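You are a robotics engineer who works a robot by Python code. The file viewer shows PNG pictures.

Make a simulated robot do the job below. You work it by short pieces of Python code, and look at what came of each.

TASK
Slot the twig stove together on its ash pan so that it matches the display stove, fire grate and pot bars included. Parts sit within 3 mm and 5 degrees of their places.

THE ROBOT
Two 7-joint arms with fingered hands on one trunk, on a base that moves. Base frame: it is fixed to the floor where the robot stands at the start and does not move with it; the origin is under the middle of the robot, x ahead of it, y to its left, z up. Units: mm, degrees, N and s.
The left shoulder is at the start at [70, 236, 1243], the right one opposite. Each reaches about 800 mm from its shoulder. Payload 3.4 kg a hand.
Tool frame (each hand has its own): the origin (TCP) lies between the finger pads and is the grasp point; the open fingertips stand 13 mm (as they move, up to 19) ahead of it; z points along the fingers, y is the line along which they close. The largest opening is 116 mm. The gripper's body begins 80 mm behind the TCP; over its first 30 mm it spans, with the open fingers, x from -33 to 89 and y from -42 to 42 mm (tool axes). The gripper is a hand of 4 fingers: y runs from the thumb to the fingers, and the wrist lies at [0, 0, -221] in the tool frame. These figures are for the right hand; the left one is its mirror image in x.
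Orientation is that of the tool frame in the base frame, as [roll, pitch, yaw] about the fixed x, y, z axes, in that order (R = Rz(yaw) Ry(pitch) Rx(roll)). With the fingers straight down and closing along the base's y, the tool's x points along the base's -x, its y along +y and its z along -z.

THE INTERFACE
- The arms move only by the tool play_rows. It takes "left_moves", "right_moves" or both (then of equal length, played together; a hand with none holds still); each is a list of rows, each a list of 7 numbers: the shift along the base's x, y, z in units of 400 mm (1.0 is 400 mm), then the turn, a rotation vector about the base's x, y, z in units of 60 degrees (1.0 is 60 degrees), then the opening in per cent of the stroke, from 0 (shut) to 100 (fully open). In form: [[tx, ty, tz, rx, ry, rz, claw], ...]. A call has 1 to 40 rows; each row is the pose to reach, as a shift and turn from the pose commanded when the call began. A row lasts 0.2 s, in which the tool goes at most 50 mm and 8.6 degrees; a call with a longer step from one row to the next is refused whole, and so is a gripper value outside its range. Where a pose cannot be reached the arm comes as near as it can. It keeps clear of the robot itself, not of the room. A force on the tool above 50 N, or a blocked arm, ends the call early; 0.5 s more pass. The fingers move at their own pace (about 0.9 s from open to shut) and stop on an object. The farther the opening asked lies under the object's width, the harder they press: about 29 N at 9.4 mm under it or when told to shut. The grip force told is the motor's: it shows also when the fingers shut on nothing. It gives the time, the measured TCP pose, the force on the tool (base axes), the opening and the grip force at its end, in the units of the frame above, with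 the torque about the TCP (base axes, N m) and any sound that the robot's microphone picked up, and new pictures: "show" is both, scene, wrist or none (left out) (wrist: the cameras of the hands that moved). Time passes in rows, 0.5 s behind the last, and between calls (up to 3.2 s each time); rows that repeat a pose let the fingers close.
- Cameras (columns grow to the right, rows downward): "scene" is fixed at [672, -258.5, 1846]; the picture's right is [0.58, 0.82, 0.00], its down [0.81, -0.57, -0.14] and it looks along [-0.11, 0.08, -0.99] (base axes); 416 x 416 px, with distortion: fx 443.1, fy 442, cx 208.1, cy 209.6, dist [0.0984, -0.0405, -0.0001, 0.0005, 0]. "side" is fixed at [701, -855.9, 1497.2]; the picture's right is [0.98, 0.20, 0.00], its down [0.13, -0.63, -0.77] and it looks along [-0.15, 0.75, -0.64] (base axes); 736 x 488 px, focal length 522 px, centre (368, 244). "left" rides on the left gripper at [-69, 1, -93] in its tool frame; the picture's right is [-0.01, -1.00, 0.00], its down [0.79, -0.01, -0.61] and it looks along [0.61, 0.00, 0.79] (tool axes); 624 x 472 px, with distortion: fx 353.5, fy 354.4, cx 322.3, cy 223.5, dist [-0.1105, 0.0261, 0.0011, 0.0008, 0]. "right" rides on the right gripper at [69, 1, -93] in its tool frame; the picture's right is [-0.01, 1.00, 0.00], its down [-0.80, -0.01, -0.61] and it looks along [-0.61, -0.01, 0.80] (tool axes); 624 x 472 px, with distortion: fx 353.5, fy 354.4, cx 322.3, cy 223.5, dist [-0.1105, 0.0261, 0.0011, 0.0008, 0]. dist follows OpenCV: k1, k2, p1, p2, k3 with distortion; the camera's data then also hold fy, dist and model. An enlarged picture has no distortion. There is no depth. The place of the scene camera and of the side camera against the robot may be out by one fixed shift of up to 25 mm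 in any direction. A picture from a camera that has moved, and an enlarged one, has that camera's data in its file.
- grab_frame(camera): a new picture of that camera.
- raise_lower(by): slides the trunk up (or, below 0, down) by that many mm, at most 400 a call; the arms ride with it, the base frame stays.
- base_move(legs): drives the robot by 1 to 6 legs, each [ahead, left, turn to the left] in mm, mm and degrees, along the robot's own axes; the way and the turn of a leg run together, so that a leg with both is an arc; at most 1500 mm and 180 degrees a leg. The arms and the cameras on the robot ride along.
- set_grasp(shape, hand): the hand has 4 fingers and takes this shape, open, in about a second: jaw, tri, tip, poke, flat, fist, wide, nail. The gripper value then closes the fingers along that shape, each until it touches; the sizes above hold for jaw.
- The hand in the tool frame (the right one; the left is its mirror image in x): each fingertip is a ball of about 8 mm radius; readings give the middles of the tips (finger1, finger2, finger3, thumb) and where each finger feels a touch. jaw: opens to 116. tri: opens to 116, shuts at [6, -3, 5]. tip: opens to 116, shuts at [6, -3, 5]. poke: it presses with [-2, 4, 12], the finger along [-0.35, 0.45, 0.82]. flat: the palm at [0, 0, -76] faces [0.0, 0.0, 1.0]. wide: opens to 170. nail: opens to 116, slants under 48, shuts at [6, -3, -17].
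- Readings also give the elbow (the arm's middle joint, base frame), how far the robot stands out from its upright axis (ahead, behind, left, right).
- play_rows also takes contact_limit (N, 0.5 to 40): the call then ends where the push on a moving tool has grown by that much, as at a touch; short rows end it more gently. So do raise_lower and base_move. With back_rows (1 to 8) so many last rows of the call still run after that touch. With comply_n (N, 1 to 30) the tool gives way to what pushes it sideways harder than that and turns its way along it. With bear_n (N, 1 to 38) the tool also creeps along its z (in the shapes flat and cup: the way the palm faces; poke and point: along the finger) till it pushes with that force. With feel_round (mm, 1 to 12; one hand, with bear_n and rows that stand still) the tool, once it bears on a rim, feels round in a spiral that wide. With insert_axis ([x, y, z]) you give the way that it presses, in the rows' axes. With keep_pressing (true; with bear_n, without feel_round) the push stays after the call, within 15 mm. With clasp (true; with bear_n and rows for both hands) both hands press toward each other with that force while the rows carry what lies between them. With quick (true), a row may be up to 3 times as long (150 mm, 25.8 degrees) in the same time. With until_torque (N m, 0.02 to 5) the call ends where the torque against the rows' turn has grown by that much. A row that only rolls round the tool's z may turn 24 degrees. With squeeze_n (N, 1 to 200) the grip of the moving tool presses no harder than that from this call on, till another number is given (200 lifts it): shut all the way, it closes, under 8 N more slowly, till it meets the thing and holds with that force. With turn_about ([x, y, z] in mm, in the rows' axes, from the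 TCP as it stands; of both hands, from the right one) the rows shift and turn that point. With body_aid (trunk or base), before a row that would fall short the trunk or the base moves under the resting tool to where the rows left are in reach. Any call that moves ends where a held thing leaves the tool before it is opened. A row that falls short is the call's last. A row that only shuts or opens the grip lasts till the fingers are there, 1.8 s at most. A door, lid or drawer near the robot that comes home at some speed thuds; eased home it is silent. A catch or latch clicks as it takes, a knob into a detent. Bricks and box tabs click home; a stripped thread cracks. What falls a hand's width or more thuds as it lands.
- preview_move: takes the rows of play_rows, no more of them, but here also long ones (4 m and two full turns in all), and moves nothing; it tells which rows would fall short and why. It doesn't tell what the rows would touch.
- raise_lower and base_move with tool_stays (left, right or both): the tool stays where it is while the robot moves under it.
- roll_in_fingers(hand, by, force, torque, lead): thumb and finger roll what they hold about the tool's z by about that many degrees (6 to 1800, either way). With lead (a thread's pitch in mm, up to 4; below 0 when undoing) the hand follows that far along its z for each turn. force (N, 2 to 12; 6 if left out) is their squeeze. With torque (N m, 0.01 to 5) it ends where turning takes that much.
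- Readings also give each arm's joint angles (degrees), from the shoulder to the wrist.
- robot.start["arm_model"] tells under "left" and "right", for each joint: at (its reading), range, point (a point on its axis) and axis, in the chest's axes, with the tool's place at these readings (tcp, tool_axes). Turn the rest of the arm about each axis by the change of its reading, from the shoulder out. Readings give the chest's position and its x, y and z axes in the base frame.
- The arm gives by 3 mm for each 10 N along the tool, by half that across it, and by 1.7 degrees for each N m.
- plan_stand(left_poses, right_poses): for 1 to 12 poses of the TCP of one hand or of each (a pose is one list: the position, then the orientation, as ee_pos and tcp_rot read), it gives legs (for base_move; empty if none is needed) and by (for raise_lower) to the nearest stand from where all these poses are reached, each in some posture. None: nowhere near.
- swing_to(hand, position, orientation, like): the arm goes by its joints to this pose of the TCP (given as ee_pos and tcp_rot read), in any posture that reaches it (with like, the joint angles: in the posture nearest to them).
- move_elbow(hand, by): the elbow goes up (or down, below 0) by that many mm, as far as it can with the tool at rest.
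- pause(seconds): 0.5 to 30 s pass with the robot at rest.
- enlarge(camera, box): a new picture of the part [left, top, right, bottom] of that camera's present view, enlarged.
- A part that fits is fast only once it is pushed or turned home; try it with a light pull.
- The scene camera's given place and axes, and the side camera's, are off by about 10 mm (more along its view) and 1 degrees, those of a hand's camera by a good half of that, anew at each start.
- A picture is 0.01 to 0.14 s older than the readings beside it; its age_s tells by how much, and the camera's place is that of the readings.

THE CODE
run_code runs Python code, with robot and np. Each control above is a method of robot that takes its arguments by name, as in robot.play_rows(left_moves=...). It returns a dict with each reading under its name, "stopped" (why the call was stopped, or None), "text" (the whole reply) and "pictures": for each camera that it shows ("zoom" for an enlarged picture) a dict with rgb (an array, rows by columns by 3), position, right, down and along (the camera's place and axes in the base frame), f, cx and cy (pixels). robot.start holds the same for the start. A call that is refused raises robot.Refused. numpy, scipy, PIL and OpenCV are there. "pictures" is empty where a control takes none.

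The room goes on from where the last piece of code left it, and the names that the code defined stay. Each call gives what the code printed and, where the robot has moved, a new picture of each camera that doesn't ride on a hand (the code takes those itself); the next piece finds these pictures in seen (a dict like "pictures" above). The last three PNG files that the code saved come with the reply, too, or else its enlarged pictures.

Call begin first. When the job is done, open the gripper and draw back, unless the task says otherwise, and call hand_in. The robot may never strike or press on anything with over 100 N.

Request:
begin()

```text
The code runs in /workdir/runs/start0.
clock: 0.0
left_ee_pos: [450.3, 102.1, 1089.2]
left_tcp_rot: [180.0, 0.3, 180.0]
left_wrist_force: [-0.3, 0.3, -0.3]
left_torque: [-0.01, 0.01, -0.01]
left_opening: 115.9
left_grip_force: 0.1
left_shape: jaw
left_fingertips: [[-18.7, 66.5, 4.9], [19.2, 66.0, 4.4], [19.2, -65.6, 5.2], [-18.9, -65.3, 5.5]]
left_joint angles: [100.6, 27.4, -90.7, 98.5, -81.1, 94.5, -18.7]
left_elbow: [321.3, 335.7, 1290.4]
right_ee_pos: [338.0, -267.5, 1088.5]
right_tcp_rot: [179.3, -2.7, -178.3]
right_wrist_force: [0.8, 0.4, -0.3]
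right_torque: [-0.02, -0.03, 0.02]
right_opening: 115.7
right_grip_force: 0.1
right_shape: jaw
right_fingertips: [[18.8, 66.2, 5.9], [-18.3, 65.8, 5.2], [-18.5, -66.3, 4.7], [19.0, -65.7, 4.9]]
right_joint angles: [-3.7, 109.2, 8.8, 131.6, -68.9, 81.3, 129.9]
right_elbow: [105.0, -493.3, 1335.9]
trunk travel left (down, up): [-750.0, 190.0]
robot x, y, heading: [1.7, 2.6, -0.0]
stands out: [545.0, 263.0, 438.0, 525.0]
chest position: [3.8, 40.4, 1246.7]
chest axes: [[1.0, -0.0001, -0.0026], [0.0, 0.9995, -0.0326], [0.0026, 0.0326, 0.9995]]
at 0 s; pictures: scene, side
```

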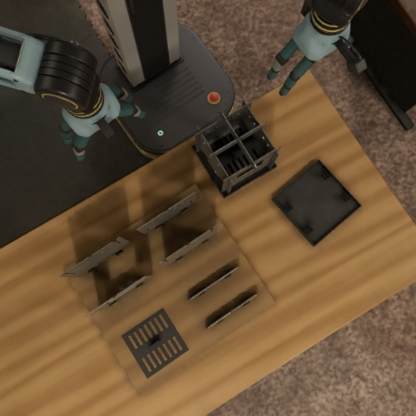

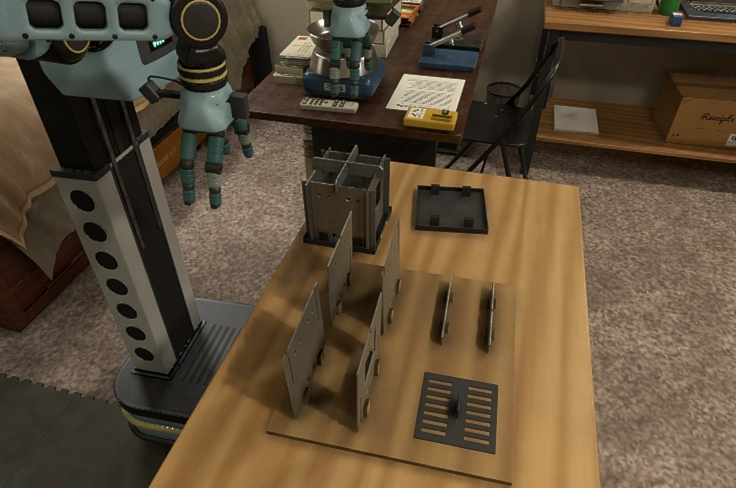

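```python
from PIL import Image
print(robot.start.keys())
print(robot.start['arm_model'])
def save(p,name):
    Image.fromarray(np.asarray(p['rgb']).astype(np.uint8)).save(name)
r=robot.enlarge(camera='side',box=[290,130,410,260]); save(r['pictures']['zoom'],'a.png'); print(r['text']); print(r['pictures']['zoom']['rgb'].shape)
r=robot.enlarge(camera='side',box=[260,200,530,488]); save(r['pictures']['zoom'],'b.png')
r=robot.enlarge(camera='scene',box=[180,90,380,260]); save(r['pictures']['zoom'],'c.png')
```

```text
dict_keys(['stopped', 'text', 'clock', 'left_ee_pos', 'left_tcp_rot', 'left_wrist_force', 'left_torque', 'left_opening', 'left_grip_force', 'left_shape', 'left_fingertips', 'left_joint angles', 'left_elbow', 'right_ee_pos', 'right_tcp_rot', 'right_wrist_force', 'right_torque', 'right_opening', 'right_grip_force', 'right_shape', 'right_fingertips', 'right_joint angles', 'right_elbow', 'trunk travel left (down, up)', 'robot x, y, heading', 'stands out', 'chest position', 'chest axes', 'pictures', 'arm_model'])
{'left': {'at': [100.65, 27.39, -90.66, 98.5, -81.06, 94.46, -18.71], 'range': [[-66.0, 170.0], [-23.0, 147.0], [-147.0, 147.0], [2.0, 144.0], [-164.0, 164.0], [-115.0, 115.0], [-172.0, 172.0]], 'point': [[66.8, 128.7, 0.6], [66.8, 195.6, 2.8], [138.3, 232.9, 17.7], [318.3, 294.4, 53.7], [376.1, 211.5, 60.8], [442.2, 16.0, 64.7], [442.8, 19.7, 9.8]], 'axis': [[0.0001, -0.9995, -0.0326], [-0.1873, -0.032, 0.9818], [-0.8721, -0.4545, -0.1812], [0.1821, 0.0422, -0.9824], [-0.3203, 0.9471, -0.0187], [0.9467, 0.3207, 0.0311], [-0.0104, -0.0659, 0.9978]], 'slides': [False, False, False, False, False, False, False], 'tcp': [444.5, 30.6, -156.3], 'tool_axes': [[-0.9999, -0.0007, -0.0105], [-0.0014, 0.9978, 0.0659], [0.0104, 0.0659, -0.9978]]}, 'right': {'at': [-3.75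, 109.15, 8.81, 131.55, -68.91, 81.3, 129.95], 'range': [[-66.0, 170.0], [-23.0, 147.0], [-147.0, 147.0], [2.0, 144.0], [-164.0, 164.0], [-115.0, 115.0], [-172.0, 172.0]], 'point': [[66.8, -209.5, -10.4], [66.8, -276.4, -12.6], [68.5, -354.7, 11.7], [101.0, -536.1, 70.9], [191.4, -490.7, 65.9], [342.3, -352.7, 38.2], [339.9, -348.6, -16.6]], 'axis': [[0.0001, -0.9995, -0.0326], [-0.998, -0.0021, 0.0627], [0.0207, -0.9548, 0.2965], [-0.0944, 0.2934, 0.9513], [0.7311, 0.669, -0.1338], [-0.6644, 0.7427, 0.0833], [-0.0427, 0.0735, -0.9964]], 'slides': [False, False, False, False, False, False, False], 'tcp': [332.8, -336.4, -182.4], 'tool_axes': [[-0.9986, -0.0334, 0.0403], [-0.0303, 0.9967, 0.0748], [-0.0427, 0.0735, -0.9964]]}}
3.75 times; it has an f, cx and cy of its own
(488, 736, 3)
at 0 s; pictures: a.png, b.png, c.png
```

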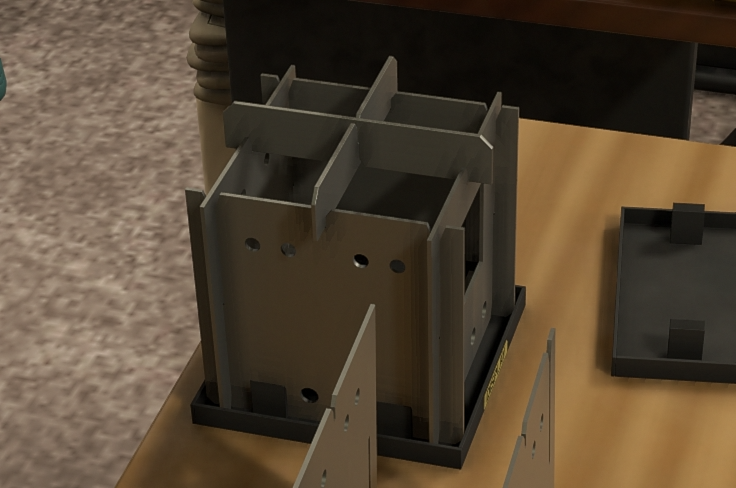

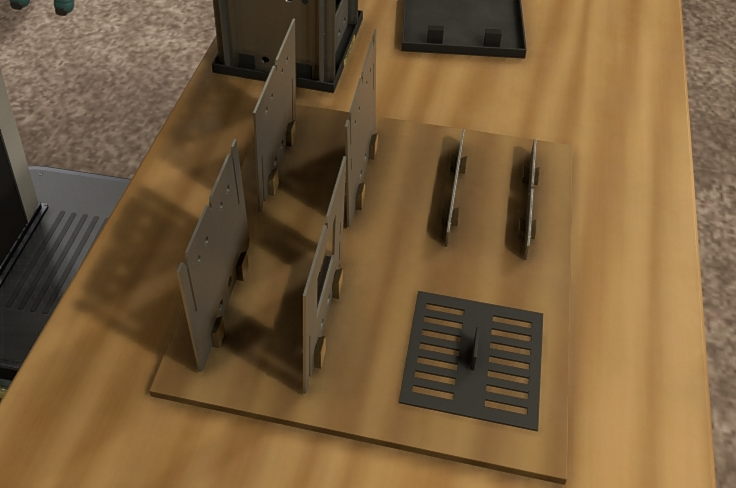

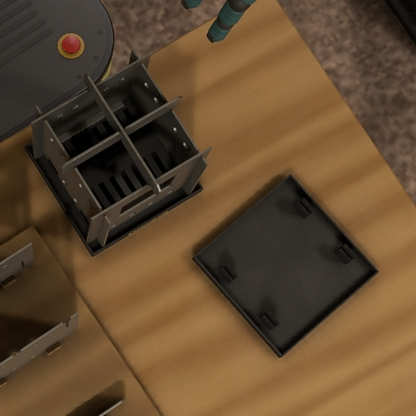

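```python
r=robot.enlarge(camera='scene',box=[190,95,290,195]); save(r['pictures']['zoom'],'a.png')
for c,n in(('left','b.png'),('right','c.png')):
    r=robot.grab_frame(camera=c); p=r['pictures'][c]; save(p,n); print({k:v for k,v in p.items() if k!='rgb'})
for c in ('scene','side'): print({k:v for k,v in robot.start['pictures'][c].items() if k!='rgb'})
```

```text
{'position': array([ 516.7,  102.7, 1182.1]), 'right': array([ 0.011 , -0.9999, -0.    ]), 'down': array([-0.7979, -0.0088,  0.6028]), 'along': array([-0.6026, -0.0066, -0.798 ]), 'f': 353.5, 'cx': 322.3, 'cy': 223.5, 'fy': 354.4, 'dist': array([-0.1105,  0.0261,  0.0011,  0.0008,  0.    ]), 'model': 'radial', 'age_s': 0.041}
{'position': array([ 273.9, -267.7, 1183.9]), 'right': array([-0.0203,  0.9997,  0.0108]), 'down': array([0.8226, 0.0105, 0.5685]), 'along': array([ 0.5682,  0.0205, -0.8227]), 'f': 353.5, 'cx': 322.3, 'cy': 223.5, 'fy': 354.4, 'dist': array([-0.1105,  0.0261,  0.0011,  0.0008,  0.    ]), 'model': 'radial', 'age_s': 0.02}
{'position': array([ 672. , -258.5, 1846. ]), 'right': array([0.5775, 0.8164, 0.    ]), 'down': array([ 0.8087, -0.572 , -0.1369]), 'along': array([-0.1118,  0.079 , -0.9906]), 'f': 443.1, 'cx': 208.1, 'cy': 209.6, 'fy': 442.0, 'dist': array([ 0.0984, -0.0405, -0.0001,  0.0005,  0.    ]), 'model': 'radial', 'age_s': 0.043}
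{'position': array([ 701. , -855.9, 1497.2]), 'right': array([0.9801, 0.1986, 0.    ]), 'down': array([ 0.1274, -0.6287, -0.7671]), 'along': array([-0.1524,  0.7518, -0.6415]), 'f': 522.4, 'cx': 368.0, 'cy': 244.0, 'age_s': 0.017}
at 0 s; pictures: a.png, b.png, c.png
```

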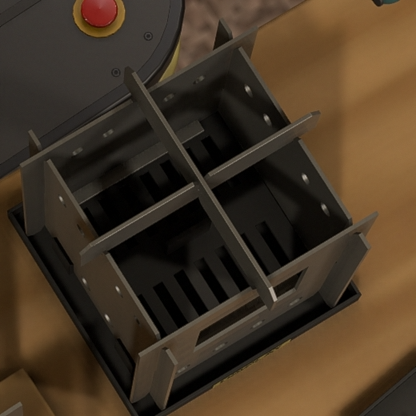

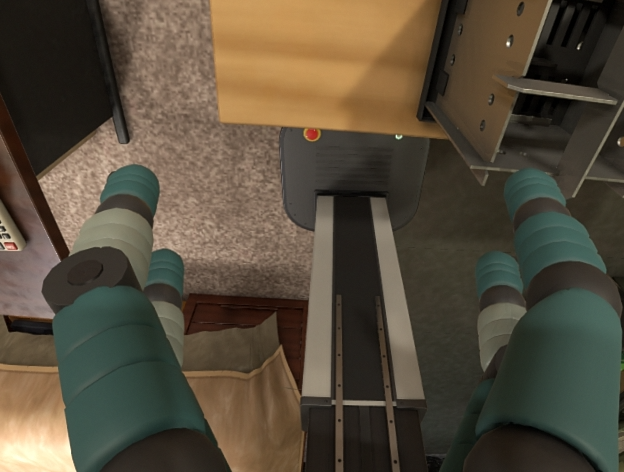

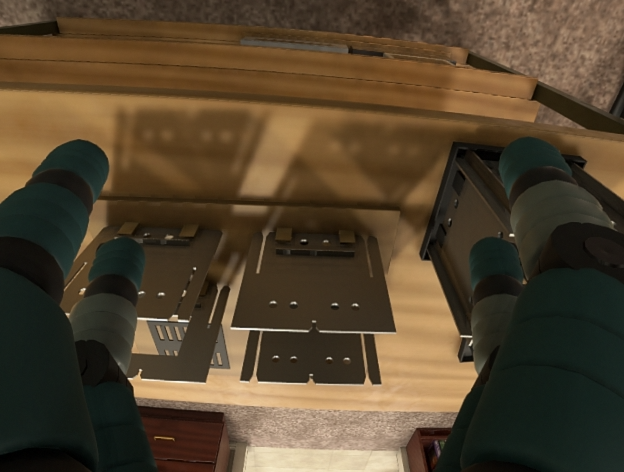

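```python
import cv2, pickle
from scipy.spatial.transform import Rotation as Rot
from PIL import ImageDraw
def Kd(p):
    K=np.array([[p['f'],0,p['cx']],[0,p.get('fy',p['f']),p['cy']],[0,0,1.]])
    d=np.array(p.get('dist',np.zeros(5)),float)
    return K,d
def Rc(p): return np.array([p['right'],p['down'],p['along']],float)
def ray(p,u,v):
    K,d=Kd(p)
    x=cv2.undistortPoints(np.array([[[u,v]]],float),K,d)[0,0]
    w=Rc(p).T@np.array([x[0],x[1],1.]); return np.array(p['position'],float),w/np.linalg.norm(w)
def onz(p,u,v,z):
    o,w=ray(p,u,v); return o+w*(z-o[2])/w[2]
def onplane(p,u,v,pt,n):
    o,w=ray(p,u,v); return o+w*np.dot(np.array(pt)-o,n)/np.dot(w,n)
def proj(p,X):
    X=np.atleast_2d(np.array(X,float)); K,d=Kd(p)
    c=(X-np.array(p['position']))@Rc(p).T
    uv,_=cv2.projectPoints(c,np.zeros(3),np.zeros(3),K,d); return uv[:,0]
def tri(obs):
    A=np.zeros((3,3));b=np.zeros(3);rs=[]
    for p,u,v in obs:
        o,w=ray(p,u,v);M=np.eye(3)-np.outer(w,w);A+=M;b+=M@o;rs.append((o,M))
    X=np.linalg.solve(A,b); return X,[round(float(np.linalg.norm(M@(X-o))),1) for o,M in rs]
PICS={}
def zoom(cam,box,name,rot=False):
    p=robot.enlarge(camera=cam,box=box)['pictures']['zoom']; PICS[name]=p; save(p,name+'.png'); return p
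def frame(cam,name):
    p=robot.grab_frame(camera=cam)['pictures'][cam]; PICS[name]=p; save(p,name+'.png'); return p
np.set_printoptions(precision=1,suppress=True)
S=robot.start['pictures']['scene'];D=robot.start['pictures']['side']
print('grate corner',tri([(S,122,337),(D,414,440)]),tri([(S,149,378),(D,495,454)]),tri([(S,188,349),(D,498,385)]),tri([(S,162,307),(D,424,372)]))
print('pan',tri([(S,272,197),(D,414,227)]),tri([(S,314,246),(D,488,229)]),tri([(S,362,205),(D,484,188)]),tri([(S,319,159),(D,417,185)]))
zoom('right',[210,210,420,400],'r1'); zoom('right',[50,210,250,400],'r2'); zoom('scene',[50,170,280,400],'s1')
```

```text
grate corner (array([ 683.9, -489.5,  858.7]), [4.5, 4.5]) (array([ 787.3, -489. ,  860.2]), [5.6, 5.6]) (array([ 787.5, -388. ,  868.2]), [6.7, 6.7]) (array([ 683.1, -384.1,  864.9]), [5.6, 5.6])
pan (array([624.8, -46.9, 865.6]), [4.2, 4.2]) (array([765.4, -39.8, 876.9]), [4.8, 4.8]) (array([753.3,  98.8, 878.4]), [4.8, 4.8]) (array([614.6,  86.8, 875.6]), [2.5, 2.5])
at 0 s; pictures: r1.png, r2.png, s1.png
```

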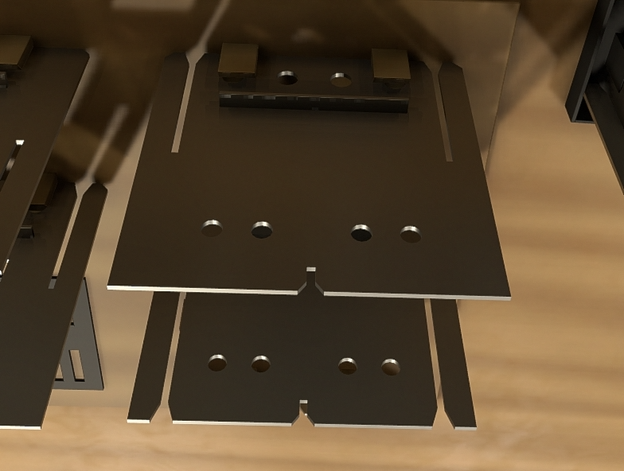

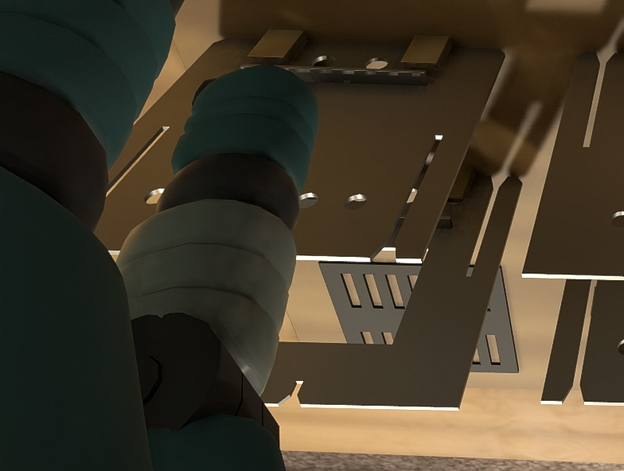

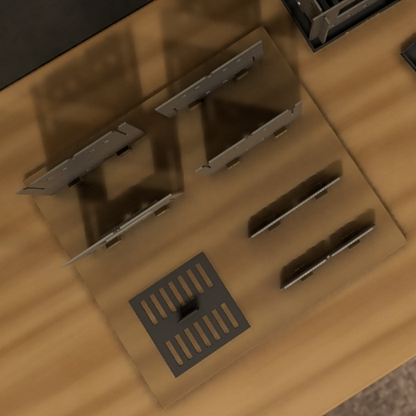

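```python
L=frame('left','l0'); Rr=frame('right','r0')
print('table edge', onz(L,220,123,855), onz(L,440,137,855), onz(Rr,100,95,855), onz(Rr,600,130,855))
print('scene table', onz(S,0,248,855),onz(S,311,71,855),onz(S,416,224,855),onz(S,416,283,855),onz(S,210,416,855))
print('base', onz(S,150,157,200),onz(S,233,110,200),onz(S,213,98,250),onz(S,185,25,200))
print(tri([(S,213,98),(L,312,133)]), tri([(S,160,133),(L,399,135)]))
print('disp top',tri([(S,221,111),(D,324,157)]),tri([(S,256,168),(D,388,165)]))
poses=[[490,-240,990,180,0,90],[490,-440,990,180,0,90],[735,-437,900,180,0,90],[760,-240,900,180,0,90],[690,-30,1000,180,0,180],[690,80,1000,180,0,180],[750,25,1150,180,0,90],[690,25,900,180,0,180]]
r=robot.plan_stand(right_poses=poses); print(r['text'])
zoom('side',[60,250,300,488],'d1')
```

```text
table edge [390.6 200.6 855. ] [378.6 -15.8 855. ] [ 356.8 -472.   855. ] [380.7  22.9 855. ]
scene table [ 366.5 -600.7  855. ] [432.  204.3 855. ] [851.  176.1 855. ] [950.7  94.6 855. ] [ 917.8 -427.7  855. ]
base [ 193.5 -190.7  200. ] [224.8 175.  200. ] [157.2 127.9 250. ] [-163.   221.1  200. ]
(array([161.8, 121.2, 301.3]), [12.3, 12.3]) (array([ 153.5, -110.7,  285.8]), [11.9, 11.9])
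disp top (array([ 445.5,  -57.7, 1010.7]), [12.0, 12.0]) (array([ 571.5,  -70.3, 1014.4]), [6.2, 6.2])
legs: [[1200.0, -225.0, 0.0], [0.0, 0.0, -90.0]]
by: 0.0
at 0 s; pictures: scene, side, l0.png, r0.png, d1.png
```

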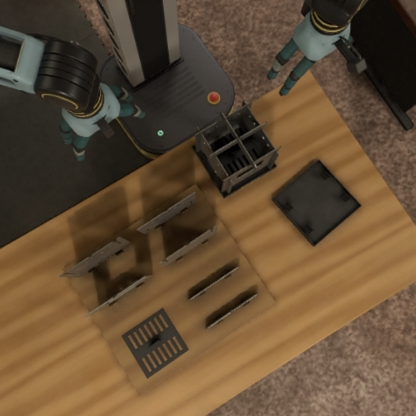

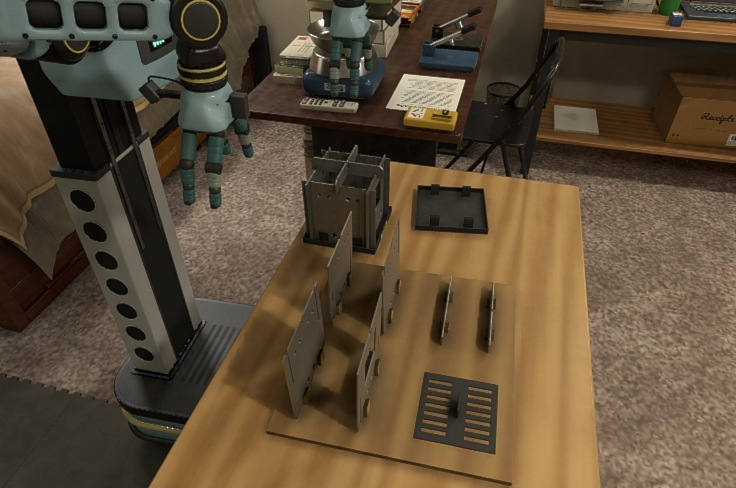

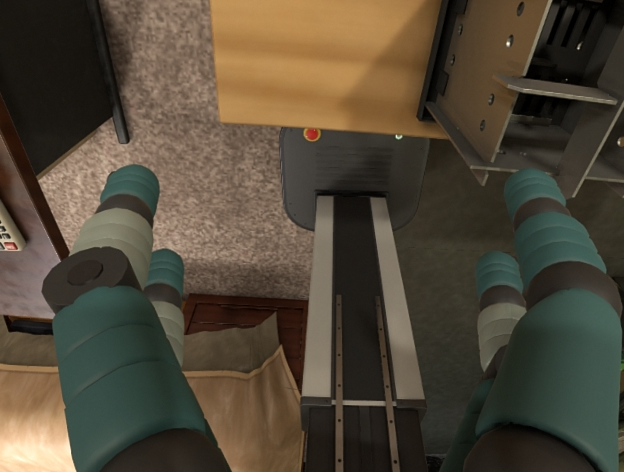

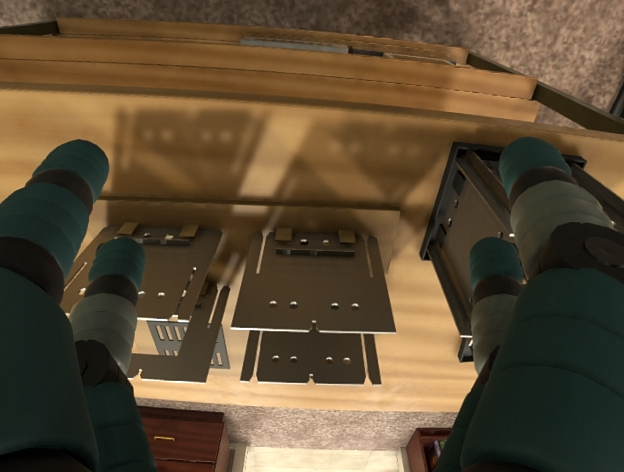

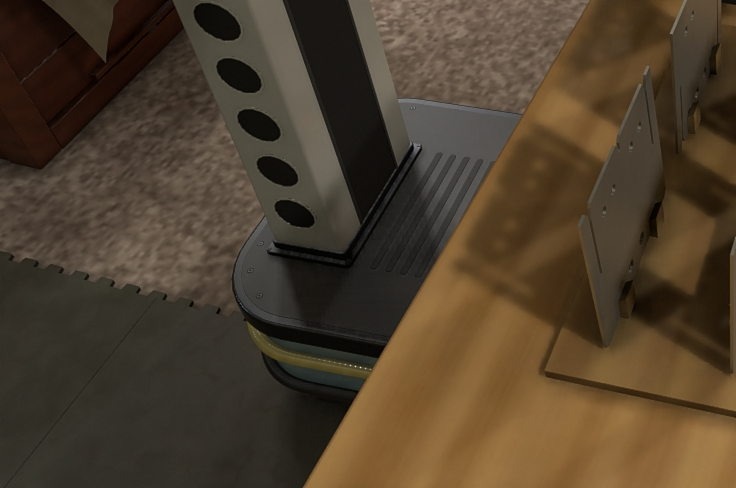

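```python
from scipy.optimize import least_squares
AM=robot.start['arm_model']
CH0=np.array(robot.start['chest position']); CA0=np.array(robot.start['chest axes']).T
def fk_chest(h,q,allp=False):
    m=AM[h]; R=np.eye(3); t=np.zeros(3); pts=[]
    for i in range(7):
        a=np.array(m['axis'][i]);a=a/np.linalg.norm(a); p=np.array(m['point'][i])
        pts.append(R@p+t)
        Ri=Rot.from_rotvec(a*np.radians(q[i]-m['at'][i])).as_matrix()
        t=t+R@(p-Ri@p); R=R@Ri
    T=R@np.array(m['tcp'])+t; A=R@np.array(m['tool_axes']).T
    return (T,A,np.array(pts)) if allp else (T,A)
for h in('left','right'):
    T,A,pts=fk_chest(h,robot.start[h+'_joint angles'],True); print(CH0+CA0@T,Rot.from_matrix(CA0@A).as_euler('xyz',degrees=True)); print(CH0+pts@CA0.T)
    q=np.array(AM[h]['at'])
    for e in (2,10,20,30,45,60,90,120,144):
        q[3]=e; T,A,pts=fk_chest(h,q,True); print(e,round(np.linalg.norm(pts[5]-pts[1])),end='; ')
    print()
print([onz(S,u,v,290) for u,v in [(150,157),(233,110),(230,90),(185,25),(105,95),(130,140),(200,130)]])
print([onz(L,u,v,290) for u,v in [(280,135),(283,195),(300,228),(400,228),(422,200),(430,145)]])
for ps in ([[490,-240,990,180,0,90],[490,-440,990,180,0,90],[690,-30,1000,180,0,180],[690,80,1000,180,0,180]],[[735,-437,900,180,0,90]],[[760,-240,900,180,0,90]],[[750,25,1150,180,0,90],[750,25,1000,180,0,90]]):
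    print(robot.plan_stand(right_poses=ps)['text'])
zoom('scene',[80,0,260,180],'s1')
```

```text
[ 447.9   66.2 1087.8] [ 178.     0.4 -179.9]
[[  70.6  169.  1242.9]
 [  70.6  236.  1242.9]
 [ 142.2  273.8 1256.4]
 [ 322.3  336.4 1289.7]
 [ 380.1  253.8 1299.2]
 [ 446.3   58.5 1309.1]
 [ 446.7   60.5 1254.2]]
2 578; 10 580; 20 578; 30 572; 45 555; 60 529; 90 449; 120 339; 144 235; 
[ 336.  -301.8 1074.7] [ 177.6   -2.5 -178.1]
[[  70.6 -169.3 1243. ]
 [  70.6 -236.3 1242.9]
 [  72.3 -313.7 1269.8]
 [ 104.9 -493.1 1335. ]
 [ 195.3 -447.8 1328.3]
 [ 346.  -310.7 1295.7]
 [ 343.5 -308.4 1240.8]]
2 578; 10 580; 20 578; 30 572; 45 555; 60 529; 90 449; 120 339; 144 235; 
[array([ 219.6, -194.4,  290. ]), array([249.2, 151.3, 290. ]), array([181.4, 186.4, 290. ]), array([-117.4,  194.8,  290. ]), array([ -64.3, -197. ,  290. ]), array([ 126.5, -217.7,  290. ]), array([241.1,  10.2, 290. ])]
[array([138.5, 212. , 290. ]), array([-51.8, 213.9, 290. ]), array([-175.7,  166.4,  290. ]), array([-172.2, -154.1,  290. ]), array([ -64.3, -206.4,  290. ]), array([ 115.9, -197.3,  290. ])]
legs: [[75.0, 75.0, 0.0], [0.0, 0.0, 30.0]]
by: 0.0
legs: [[75.0, -225.0, 0.0], [0.0, 0.0, 60.0]]
by: 0.0
legs: [[75.0, -75.0, 0.0], [0.0, 0.0, 60.0]]
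by: -100.0
legs: [[75.0, 0.0, 0.0], [0.0, 0.0, 60.0]]
by: 0.0
at 0 s; pictures: scene, side, s1.png
```

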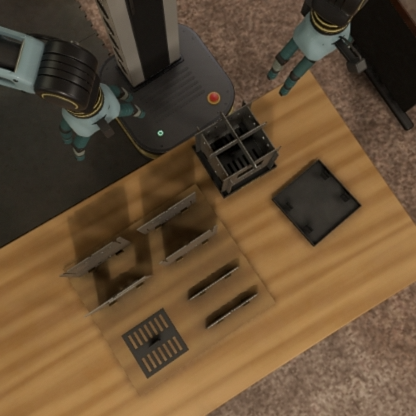

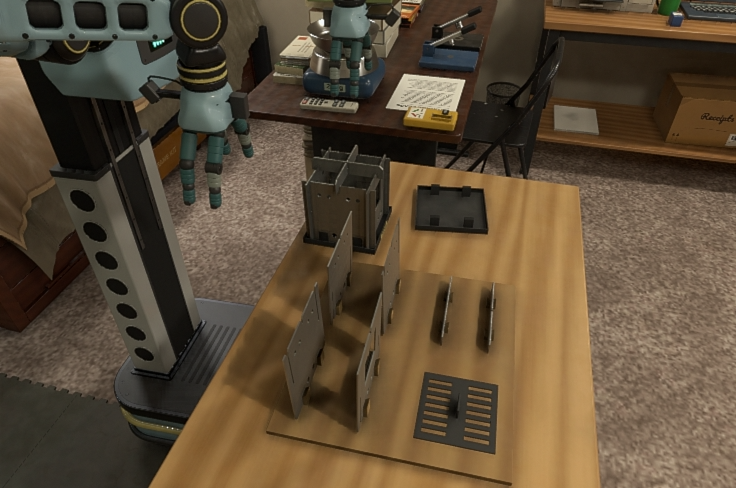

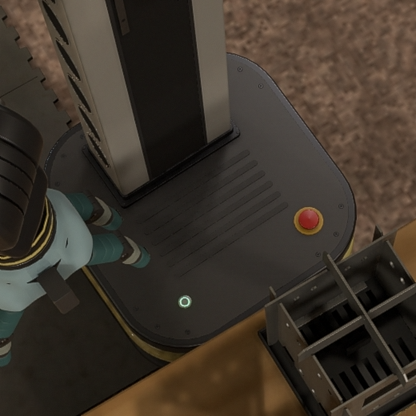

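```python
def pose(r,h):
    return np.array(r[h+'_ee_pos'],float),Rot.from_euler('xyz',r[h+'_tcp_rot'],degrees=True).as_matrix()
r=robot.pause(seconds=0.5); print(r['text'])
def mark(p,pts,name,sc=2,col=(255,0,0),lines=None):
    im=Image.fromarray(np.asarray(p['rgb']).astype(np.uint8)); im=im.resize((im.width*sc,im.height*sc),Image.BICUBIC); d=ImageDraw.Draw(im)
    if len(pts):
        for u,v in proj(p,pts):
            u=(u+.5)*sc-.5;v=(v+.5)*sc-.5
            d.ellipse([u-3,v-3,u+3,v+3],outline=col)
    for ln in (lines or []):
        uv=(proj(p,ln)+.5)*sc-.5
        d.line([tuple(x) for x in uv],fill=(0,255,0),width=1)
    im.save(name)
pts=[]
for h in('left','right'):
    T,A=pose(r,h); pts+=[T+A@np.array(f) for f in r[h+'_fingertips']]+[np.array(r[h+'_elbow'])]
mark(frame('scene','s0'),pts,'a.png'); mark(frame('side','d0'),pts,'b.png')
```

```text
clock: 0.5
left_ee_pos: [447.1, 100.1, 1089.7]
left_tcp_rot: [179.9, 0.4, -179.8]
left_wrist_force: [-0.6, 0.3, 0.7]
left_mean force: [-0.41, -0.11, 0.0]
left_torque: [0.01, 0.0, 0.01]
left_opening: 115.9
left_grip_force: 0.1
left_shape: jaw
left_fingertips: [[-18.7, 66.5, 4.9], [19.2, 66.0, 4.4], [19.2, -65.6, 5.2], [-18.9, -65.3, 5.5]]
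left_joint angles: [100.7, 27.6, -90.6, 99.3, -81.0, 94.4, -18.1]
left_elbow: [322.6, 340.9, 1290.0]
right_ee_pos: [338.5, -266.0, 1087.0]
right_tcp_rot: [179.2, -3.1, -178.3]
right_wrist_force: [-0.5, 0.7, 0.0]
right_mean force: [0.18, -0.08, -0.15]
right_torque: [0.01, 0.02, 0.0]
right_opening: 115.7
right_grip_force: 0.1
right_shape: jaw
right_fingertips: [[18.8, 66.2, 5.9], [-18.3, 65.8, 5.2], [-18.5, -66.3, 4.7], [19.0, -65.7, 4.9]]
right_joint angles: [-3.3, 111.4, 7.4, 131.4, -67.4, 79.4, 129.1]
right_elbow: [104.1, -491.3, 1346.8]
trunk travel left (down, up): [-750.0, 190.0]
robot x, y, heading: [2.0, 2.6, -0.0]
stands out: [542.0, 263.0, 439.0, 521.0]
chest position: [4.1, 40.7, 1247.0]
chest axes: [[1.0, 0.0002, -0.0026], [-0.0002, 0.9995, -0.0328], [0.0026, 0.0328, 0.9995]]
at 1 s; pictures: scene, side, a.png, d0.png, b.png
```

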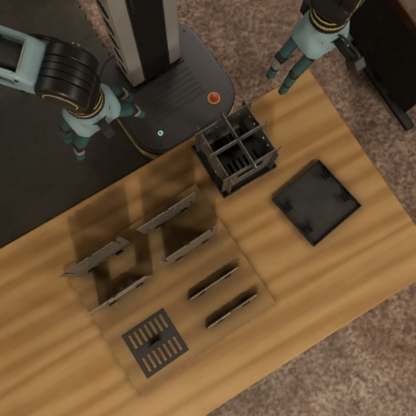

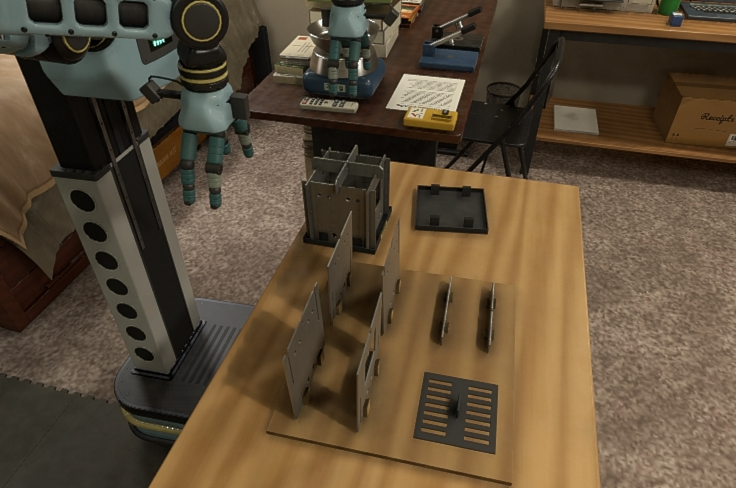

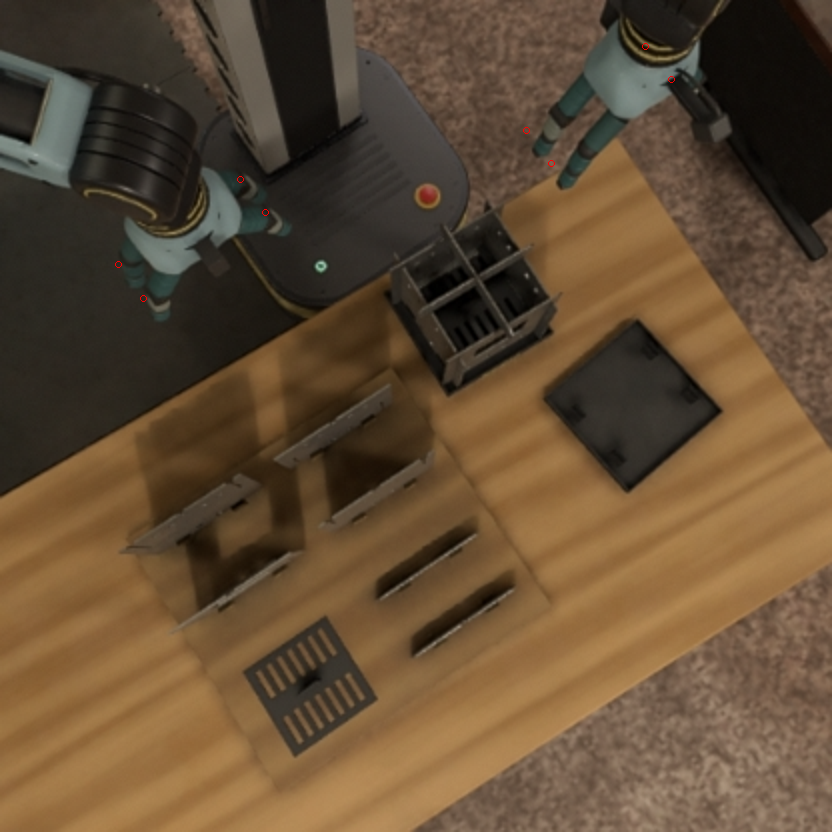

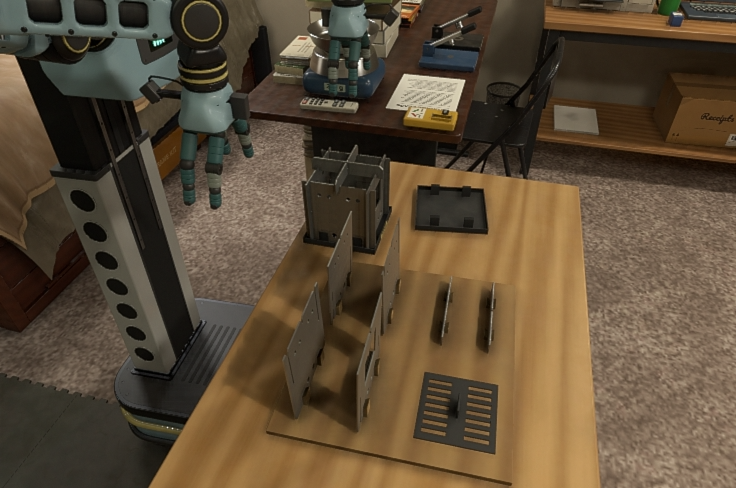

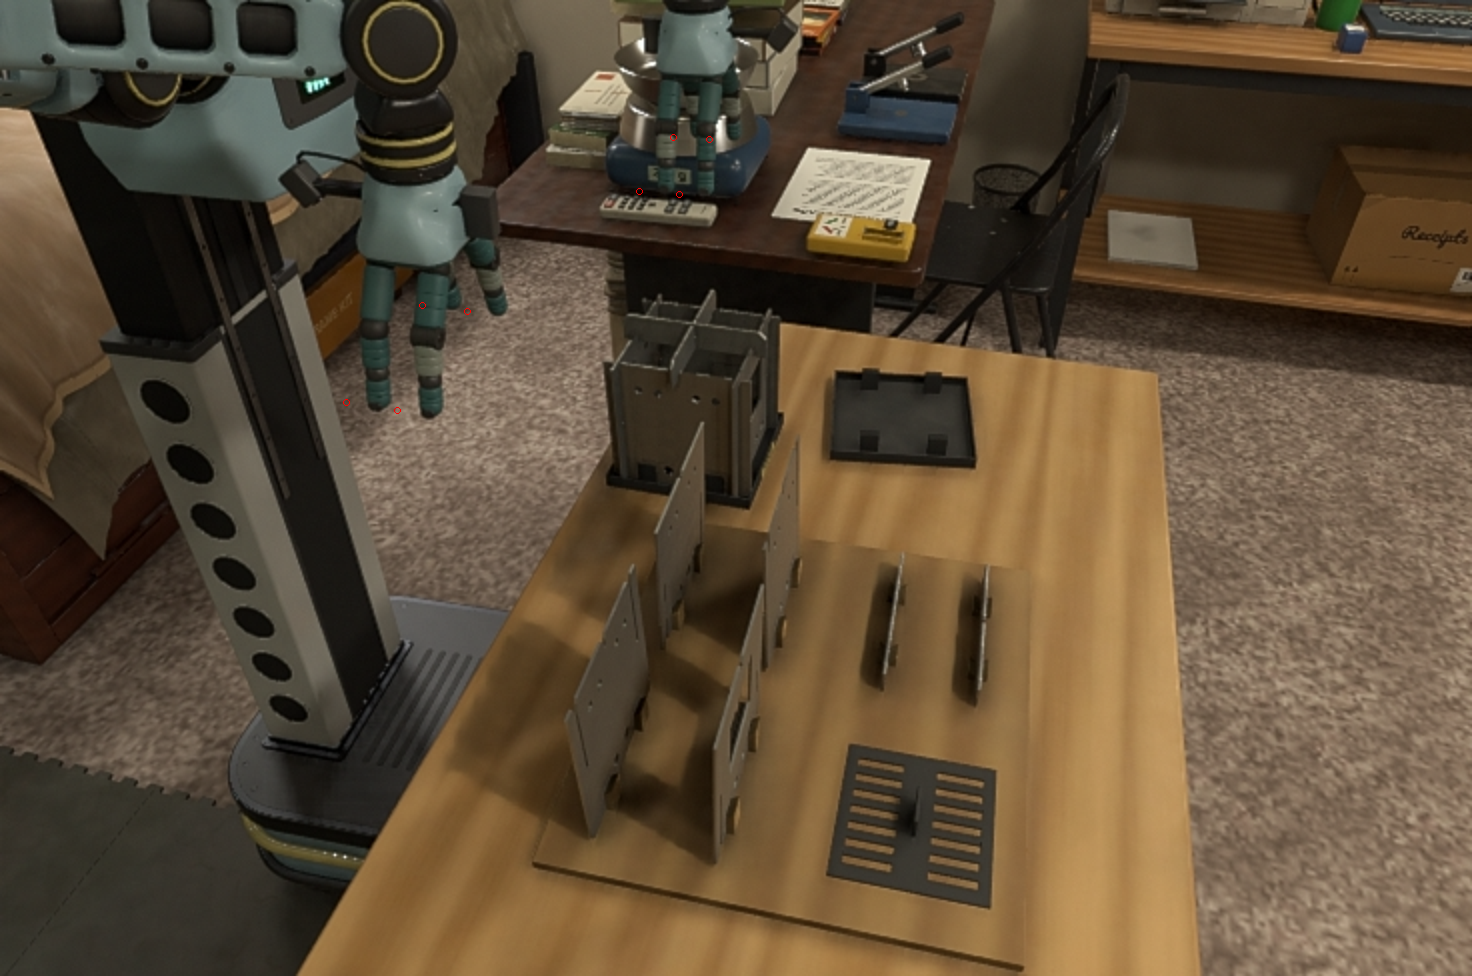

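```python
def fk_nom(h,q,allp=False):
    T,A,pts=fk_chest(h,q,True); o=np.array([0,0,1243.])
    T=CH0+CA0@T-o; A=CA0@A; pts=CH0+pts@CA0.T-o
    return (T,A,pts) if allp else (T,A)
def fk(h,q,ch,ca,allp=False):
    T,A,pts=fk_nom(h,q,True)
    return (ch+ca@T,ca@A,ch+pts@ca.T) if allp else (ch+ca@T,ca@A)
def chest(r): return np.array(r['chest position']),np.array(r['chest axes']).T
for h in('left','right'):
    T,A=fk(h,r[h+'_joint angles'],*chest(r)); print(T,Rot.from_matrix(A).as_euler('xyz',degrees=True),r[h+'_ee_pos'],r[h+'_tcp_rot'])
def E(rpy): return Rot.from_euler('xyz',rpy,degrees=True).as_matrix()
def ik(h,P,Rm,ch,ca,q0,marg=0.0,w0=0.01):
    rg=np.array(AM[h]['range']); lo=rg[:,0]+marg; hi=rg[:,1]-marg
    q0=np.clip(q0,lo+.01,hi-.01)
    def f(q):
        T,A=fk(h,q,ch,ca); return np.r_[T-P,200*Rot.from_matrix(A@Rm.T).as_rotvec(),w0*(q-q0)]
    s=least_squares(f,q0,bounds=(lo,hi),max_nfev=60); return s.x,np.linalg.norm(s.fun[:6])
def stand(x,y,hd,dz=0):
    ca=E([-1.0,0,hd]); return np.array([x,y,0])+ca@np.array([0,0,1246+dz]),ca
q0=np.array([30,60,40,90,-60,80,100.])
import time
t=time.time()
for st in [(60,-100,30,0),(60,-130,45,0)]:
    print(st)
    for nm,P in [('nearL',[470,-240,990]),('nearR',[465,-440,990]),('farR',[565,-440,990]),('grate',[715,-437,890]),('bar2',[745,-240,890]),('panfront',[730,25,1000]),('panfront hi',[730,25,1100]),('panleft',[665,80,1000])]:
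        out=[]
        for yaw in (90,180,270,0):
            best=None
            for qq in (q0,np.array([-3,111,7,131,-67,79,129.]),np.array([60,30,60,90,-60,80,0.])):
                qq=qq.copy()
                q,e=ik('right',np.array(P,float),E([180,0,yaw]),*stand(*st),qq,marg=5)
                if best is None or e<best[1]: best=(q,e)
                if e<1: break
            out.append((yaw,round(best[1]),best[0].round().astype(int).tolist()))
        print(nm,out)
print(time.time()-t)
```

```text
[ 448.5  101.1 1089.2] [ 180.     0.4 -179.9] [447.1, 100.1, 1089.7] [179.9, 0.4, -179.8]
[ 339.3 -266.1 1086.7] [ 179.3   -3.1 -178.3] [338.5, -266.0, 1087.0] [179.2, -3.1, -178.3]
(60, -100, 30, 0)
nearL [(90, 69, [-9, 142, -43, 137, -11, 16, 167]), (180, 8, [-8, 142, -23, 139, -61, 35, 144]), (270, 8, [-1, 131, -25, 139, -72, 45, 61]), (0, 8, [-49, 71, 44, 139, -101, 95, -25])]
nearR [(90, 0, [110, 4, 106, 128, 83, 65, 82]), (180, 0, [-53, 35, 69, 128, -112, 110, 104]), (270, 0, [-53, 35, 69, 128, -112, 110, 14]), (0, 0, [-59, 36, 71, 128, -109, 105, -74])]
farR [(90, 0, [-12, 140, -52, 107, -21, 36, 167]), (180, 0, [-35, 51, 55, 107, -116, 110, 104]), (270, 0, [-40, 53, 57, 107, -113, 107, 16]), (0, 0, [-45, 55, 59, 107, -110, 104, -73])]
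grate [(90, 3, [26, 42, 27, 54, -159, 99, 167]), (180, 0, [21, 64, -11, 55, -116, 86, 93]), (270, 0, [22, 66, -15, 55, -112, 84, 4]), (0, 0, [23, 67, -19, 55, -110, 83, -86])]
bar2 [(90, 48, [70, 23, 25, 7, 159, 85, -167]), (180, 0, [42, 44, -24, 57, -131, 92, 112]), (270, 0, [44, 47, -31, 57, -125, 90, 24]), (0, 0, [46, 49, -36, 57, -121, 88, -65])]
panfront [(90, 0, [86, -14, 85, 29, 96, 89, -165]), (180, 0, [75, 11, -39, 29, -139, 98, 128]), (270, 0, [78, 13, -52, 29, -126, 95, 40]), (0, 0, [77, 13, -49, 29, -128, 96, -50])]
panfront hi [(90, 0, [99, -11, 98, 23, 81, 96, -162]), (180, 0, [88, 9, -39, 23, -138, 105, 126]), (270, 0, [88, 10, -44, 23, -133, 105, 37]), (0, 0, [89, 11, -48, 23, -128, 104, -52])]
panleft [(90, 0, [63, -18, 22, 49, 152, 108, -154]), (180, 0, [67, 10, -40, 49, -137, 104, 143]), (270, 0, [70, 13, -49, 49, -128, 102, 55]), (0, 0, [72, 14, -54, 49, -123, 100, -33])]
(60, -130, 45, 0)
nearL [(90, 30, [-61, 51, 60, 139, -100, 102, -121]), (180, 30, [147, 2, 133, 139, 47, 32, 47]), (270, 30, [6, 142, -48, 139, -55, 36, 45]), (0, 30, [6, 142, -48, 139, -55, 36, -45])]
nearR [(90, 0, [116, 24, 98, 131, 82, 61, 74]), (180, 0, [-60, 14, 83, 131, -112, 110, 99]), (270, 0, [-61, 15, 82, 131, -111, 109, 9]), (0, 0, [-61, 15, 82, 131, -111, 109, -81])]
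farR [(90, 0, [9, 141, -79, 112, -27, 35, 167]), (180, 0, [-52, 35, 76, 112, -115, 110, 102]), (270, 0, [-55, 35, 76, 112, -113, 108, 13]), (0, 0, [-61, 37, 77, 112, -109, 104, -76])]
grate [(90, 0, [3, 42, 55, 65, -158, 103, 167]), (180, 0, [-31, 62, 39, 65, -113, 85, 95]), (270, 0, [-36, 65, 39, 65, -108, 83, 6]), (0, 0, [-39, 66, 39, 65, -105, 81, -83])]
bar2 [(90, 0, [14, 71, -18, 71, -106, 81, -147]), (180, 0, [10, 65, -6, 71, -114, 87, 121]), (270, 0, [12, 68, -12, 71, -110, 84, 32]), (0, 0, [13, 70, -15, 71, -107, 82, -58])]
panfront [(90, 0, [62, 37, -37, 57, -127, 104, -130]), (180, 0, [60, 34, -30, 57, -134, 106, 138]), (270, 0, [62, 37, -37, 57, -127, 104, 50]), (0, 0, [64, 39, -43, 57, -123, 102, -39])]
panfront hi [(90, 0, [79, 40, -51, 55, -115, 110, -128]), (180, 0, [79, 40, -51, 55, -115, 110, 142]), (270, 0, [79, 40, -51, 55, -115, 110, 52]), (0, 0, [79, 40, -51, 55, -115, 110, -38])]
panleft [(90, 0, [60, 33, -41, 68, -125, 106, -116]), (180, 0, [56, 29, -32, 68, -134, 110, 150]), (270, 0, [62, 35, -45, 68, -121, 104, 65]), (0, 0, [62, 35, -46, 68, -121, 104, -25])]
24.743929147720337
at 1 s; pictures: none, as the robot has not moved
```

```python
LAST={'r':r}
CLAW={'left':100.,'right':100.}
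def upd(r):
    LAST['r']=r; return r
def cur(h): return pose(LAST['r'],h)
def brief(r,h='right'):
    print(h,'pos',r[h+'_ee_pos'],'rot',r[h+'_tcp_rot'],'F',r.get(h+'_mean force',r[h+'_wrist_force']),'T',r[h+'_torque'],'open',r[h+'_opening'],'grip',r[h+'_grip_force'],'q',np.round(r[h+'_joint angles']).astype(int).tolist(),'stopped',r['stopped'])
    known=set(k for k in r.keys())
    for ln in r['text'].split('\n'):
        k=ln.split(':')[0]
        if k not in known or ('sound' in k) or ('touch' in k and h in k): print('   >',ln)
def rows_rel(d,rv,claw,step=25,astep=6,n=None,hold=0,ease=True):
    d=np.array(d,float); rv=np.array(rv,float)
    if n is None: n=int(max(1,np.ceil(max(np.linalg.norm(d)/step,np.linalg.norm(rv)/astep))))
    if ease and n>=3 and n+2+hold<=40:
        w=np.r_[.35,.7,np.ones(n-2),.7,.35] ; s=np.cumsum(w)/w.sum()
    else: s=np.arange(1,n+1)/n
    s=np.r_[s,np.ones(hold)]
    return [list(map(float,np.r_[d*k/400,rv*k/60,claw])) for k in s]
def rel(h,d=(0,0,0),rv=(0,0,0),claw=None,step=25,astep=6,n=None,hold=0,quiet=False,ease=True,**kw):
    if claw is not None: CLAW[h]=float(claw)
    rows=rows_rel(d,rv,CLAW[h],step,astep,n,hold,ease)
    r=upd(robot.play_rows(**{h+'_moves':rows},**kw))
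    if not quiet or r['stopped']: brief(r,h)
    return r
def delta(h,P,Rm):
    T,A=cur(h)
    d=np.zeros(3) if P is None else np.array(P,float)-T
    rv=np.zeros(3) if Rm is None else np.degrees(Rot.from_matrix(Rm@A.T).as_rotvec())
    return d,rv
def goto(h,P=None,Rm=None,check=True,**kw):
    d,rv=delta(h,P,Rm)
    if check:
        pv=robot.preview_move(**{h+'_moves':rows_rel(d,rv,CLAW[h],kw.get('step',25),kw.get('astep',6))})
        LAST['pv']=pv
        if 'short' in pv['text'] and not OKTXT(pv['text']): print('PREVIEW:',pv['text']); raise RuntimeError('preview')
    return rel(h,d,rv,**kw)
def OKTXT(t): return False
pv=robot.preview_move(right_moves=rows_rel([0,0,80],[0,0,0],100)); print(pv)
r=upd(robot.raise_lower(by=80)); brief(r); brief(r,'left')
r=upd(robot.base_move(legs=[[55,-100,0],[0,0,30]])); print(r['text'])
```

```text
{'stopped': None, 'text': 'every row is in reach\nright fingertips at the last pose, as now bent (base frame): [[316.0, -203.0, 1164.0], [354.0, -201.0, 1162.0], [358.0, -333.0, 1160.0], [320.0, -334.0, 1162.0]]', 'every row is in reach': '', 'right fingertips at the last pose, as now bent (base frame)': [[316.0, -203.0, 1164.0], [354.0, -201.0, 1162.0], [358.0, -333.0, 1160.0], [320.0, -334.0, 1162.0]], 'pictures': {}}
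right pos [338.5, -266.6, 1165.5] rot [179.5, -2.8, -178.2] F [0.7, -0.4, -0.5] T [0.04, 0.0, -0.02] open 115.7 grip 0.1 q [-3, 111, 7, 131, -68, 80, 129] stopped None
left pos [446.4, 101.3, 1168.7] rot [179.9, 0.4, -179.8] F [0.6, 0.8, 0.2] T [-0.02, -0.04, -0.01] open 115.9 grip 0.0 q [101, 27, -91, 99, -81, 94, -18] stopped None
clock: 5.7
left_ee_pos: [393.3, 213.8, 1169.4]
left_tcp_rot: [179.7, 0.3, -150.2]
left_wrist_force: [-0.3, 0.2, -0.7]
left_torque: [-0.01, -0.01, 0.0]
left_opening: 115.9
left_grip_force: 0.0
left_shape: jaw
left_fingertips: [[-18.7, 66.5, 4.9], [19.2, 66.0, 4.4], [19.2, -65.6, 5.2], [-18.9, -65.3, 5.5]]
left_joint angles: [101.6, 33.0, -89.4, 106.4, -80.4, 94.6, -16.4]
left_elbow: [143.8, 370.5, 1373.6]
right_ee_pos: [482.3, -159.6, 1170.8]
right_tcp_rot: [179.6, -2.4, -148.3]
right_wrist_force: [0.0, 0.4, -0.6]
right_torque: [0.01, 0.02, 0.01]
right_opening: 115.7
right_grip_force: 0.1
right_shape: jaw
right_fingertips: [[18.8, 66.2, 5.9], [-18.3, 65.8, 5.2], [-18.5, -66.3, 4.7], [19.0, -65.7, 4.9]]
right_joint angles: [2.2, 112.4, 7.7, 137.0, -65.7, 80.3, 134.2]
right_elbow: [381.3, -475.7, 1430.6]
trunk travel left (down, up): [-830.0, 110.0]
robot x, y, heading: [53.7, -100.8, 30.4]
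stands out: [544.0, 262.0, 440.0, 542.0]
chest position: [67.3, -69.8, 1324.8]
chest axes: [[0.8656, 0.5004, -0.0196], [-0.5007, 0.8655, -0.0155], [0.0092, 0.0232, 0.9997]]
at 6 s; pictures: scene, side
```

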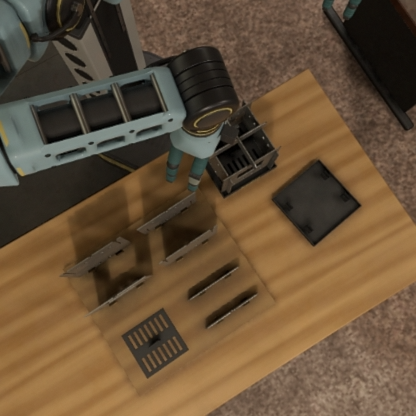

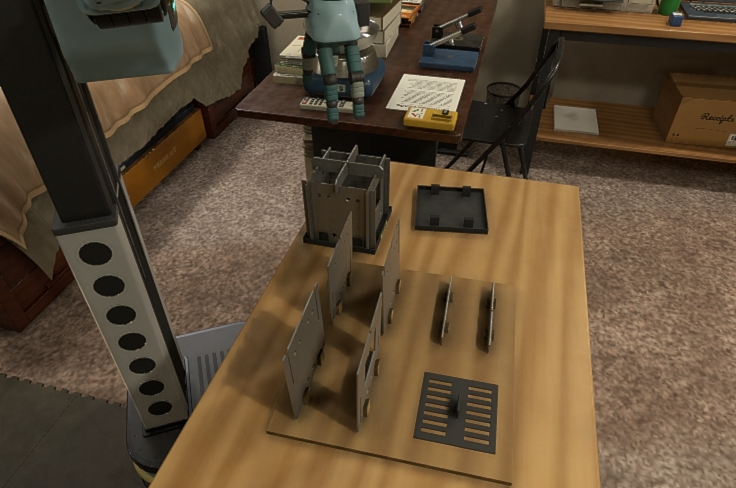

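```python
def goto(h,P=None,Rm=None,check=True,**kw):
    d,rv=delta(h,P,Rm)
    if check:
        pv=robot.preview_move(**{h+'_moves':rows_rel(d,rv,CLAW[h],kw.get('step',25),kw.get('astep',6))})
        if 'every row is in reach' not in pv['text']: print('PREVIEW:',pv['text']); raise RuntimeError('preview')
    return rel(h,d,rv,**kw)
def Y(yaw): return E([180,0,yaw])
def tag(p,cam):
    p['cam']=cam
    if cam in('left','right'): p['tcp']=cur(cam)
    return p
def zoom(cam,box,name):
    p=robot.enlarge(camera=cam,box=[int(round(b)) for b in box])['pictures']['zoom']; PICS[name]=tag(p,cam); save(p,name+'.png'); return p
def frame(cam,name,sv=True):
    p=robot.grab_frame(camera=cam)['pictures'][cam]; PICS[name]=tag(p,cam)
    if sv: save(p,name+'.png')
    return p
goto('right',[490,-90,1150],Y(270))
p=frame('right','v1'); print({k:v for k,v in p.items() if k!='rgb'})
z=zoom('right',[200,100,460,360],'v1z'); print({k:v for k,v in z.items() if k!='rgb'})
```

```text
right pos [489.6, -93.0, 1149.6] rot [179.5, 0.1, -90.3] F [0.9, 0.9, -0.1] T [0.0, 0.0, 0.0] open 115.7 grip 0.0 q [-26, 124, 32, 133, -67, 69, 86] stopped None
{'position': array([ 488.4, -162.6, 1241.2]), 'right': array([-1.,  0.,  0.]), 'down': array([0. , 0.8, 0.6]), 'along': array([ 0. ,  0.6, -0.8]), 'f': 353.5, 'cx': 322.3, 'cy': 223.5, 'fy': 354.4, 'dist': array([-0.1,  0. ,  0. ,  0. ,  0. ]), 'model': 'radial', 'age_s': 0.031, 'cam': 'right', 'tcp': (array([ 489.6,  -93. , 1149.6]), array([[-0., -1., -0.],
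       [-1.,  0.,  0.],
       [-0.,  0., -1.]]))}
{'position': array([ 488.4, -162.6, 1241.2]), 'right': array([-1.,  0.,  0.]), 'down': array([0. , 0.8, 0.6]), 'along': array([ 0. ,  0.6, -0.8]), 'f': 622.6, 'cx': 297.8, 'cy': 223.8, 'age_s': 0.031, 'cam': 'right', 'tcp': (array([ 489.6,  -93. , 1149.6]), array([[-0., -1., -0.],
       [-1.,  0.,  0.],
       [-0.,  0., -1.]]))}
at 9 s; pictures: scene, side, v1.png, v1z.png
```

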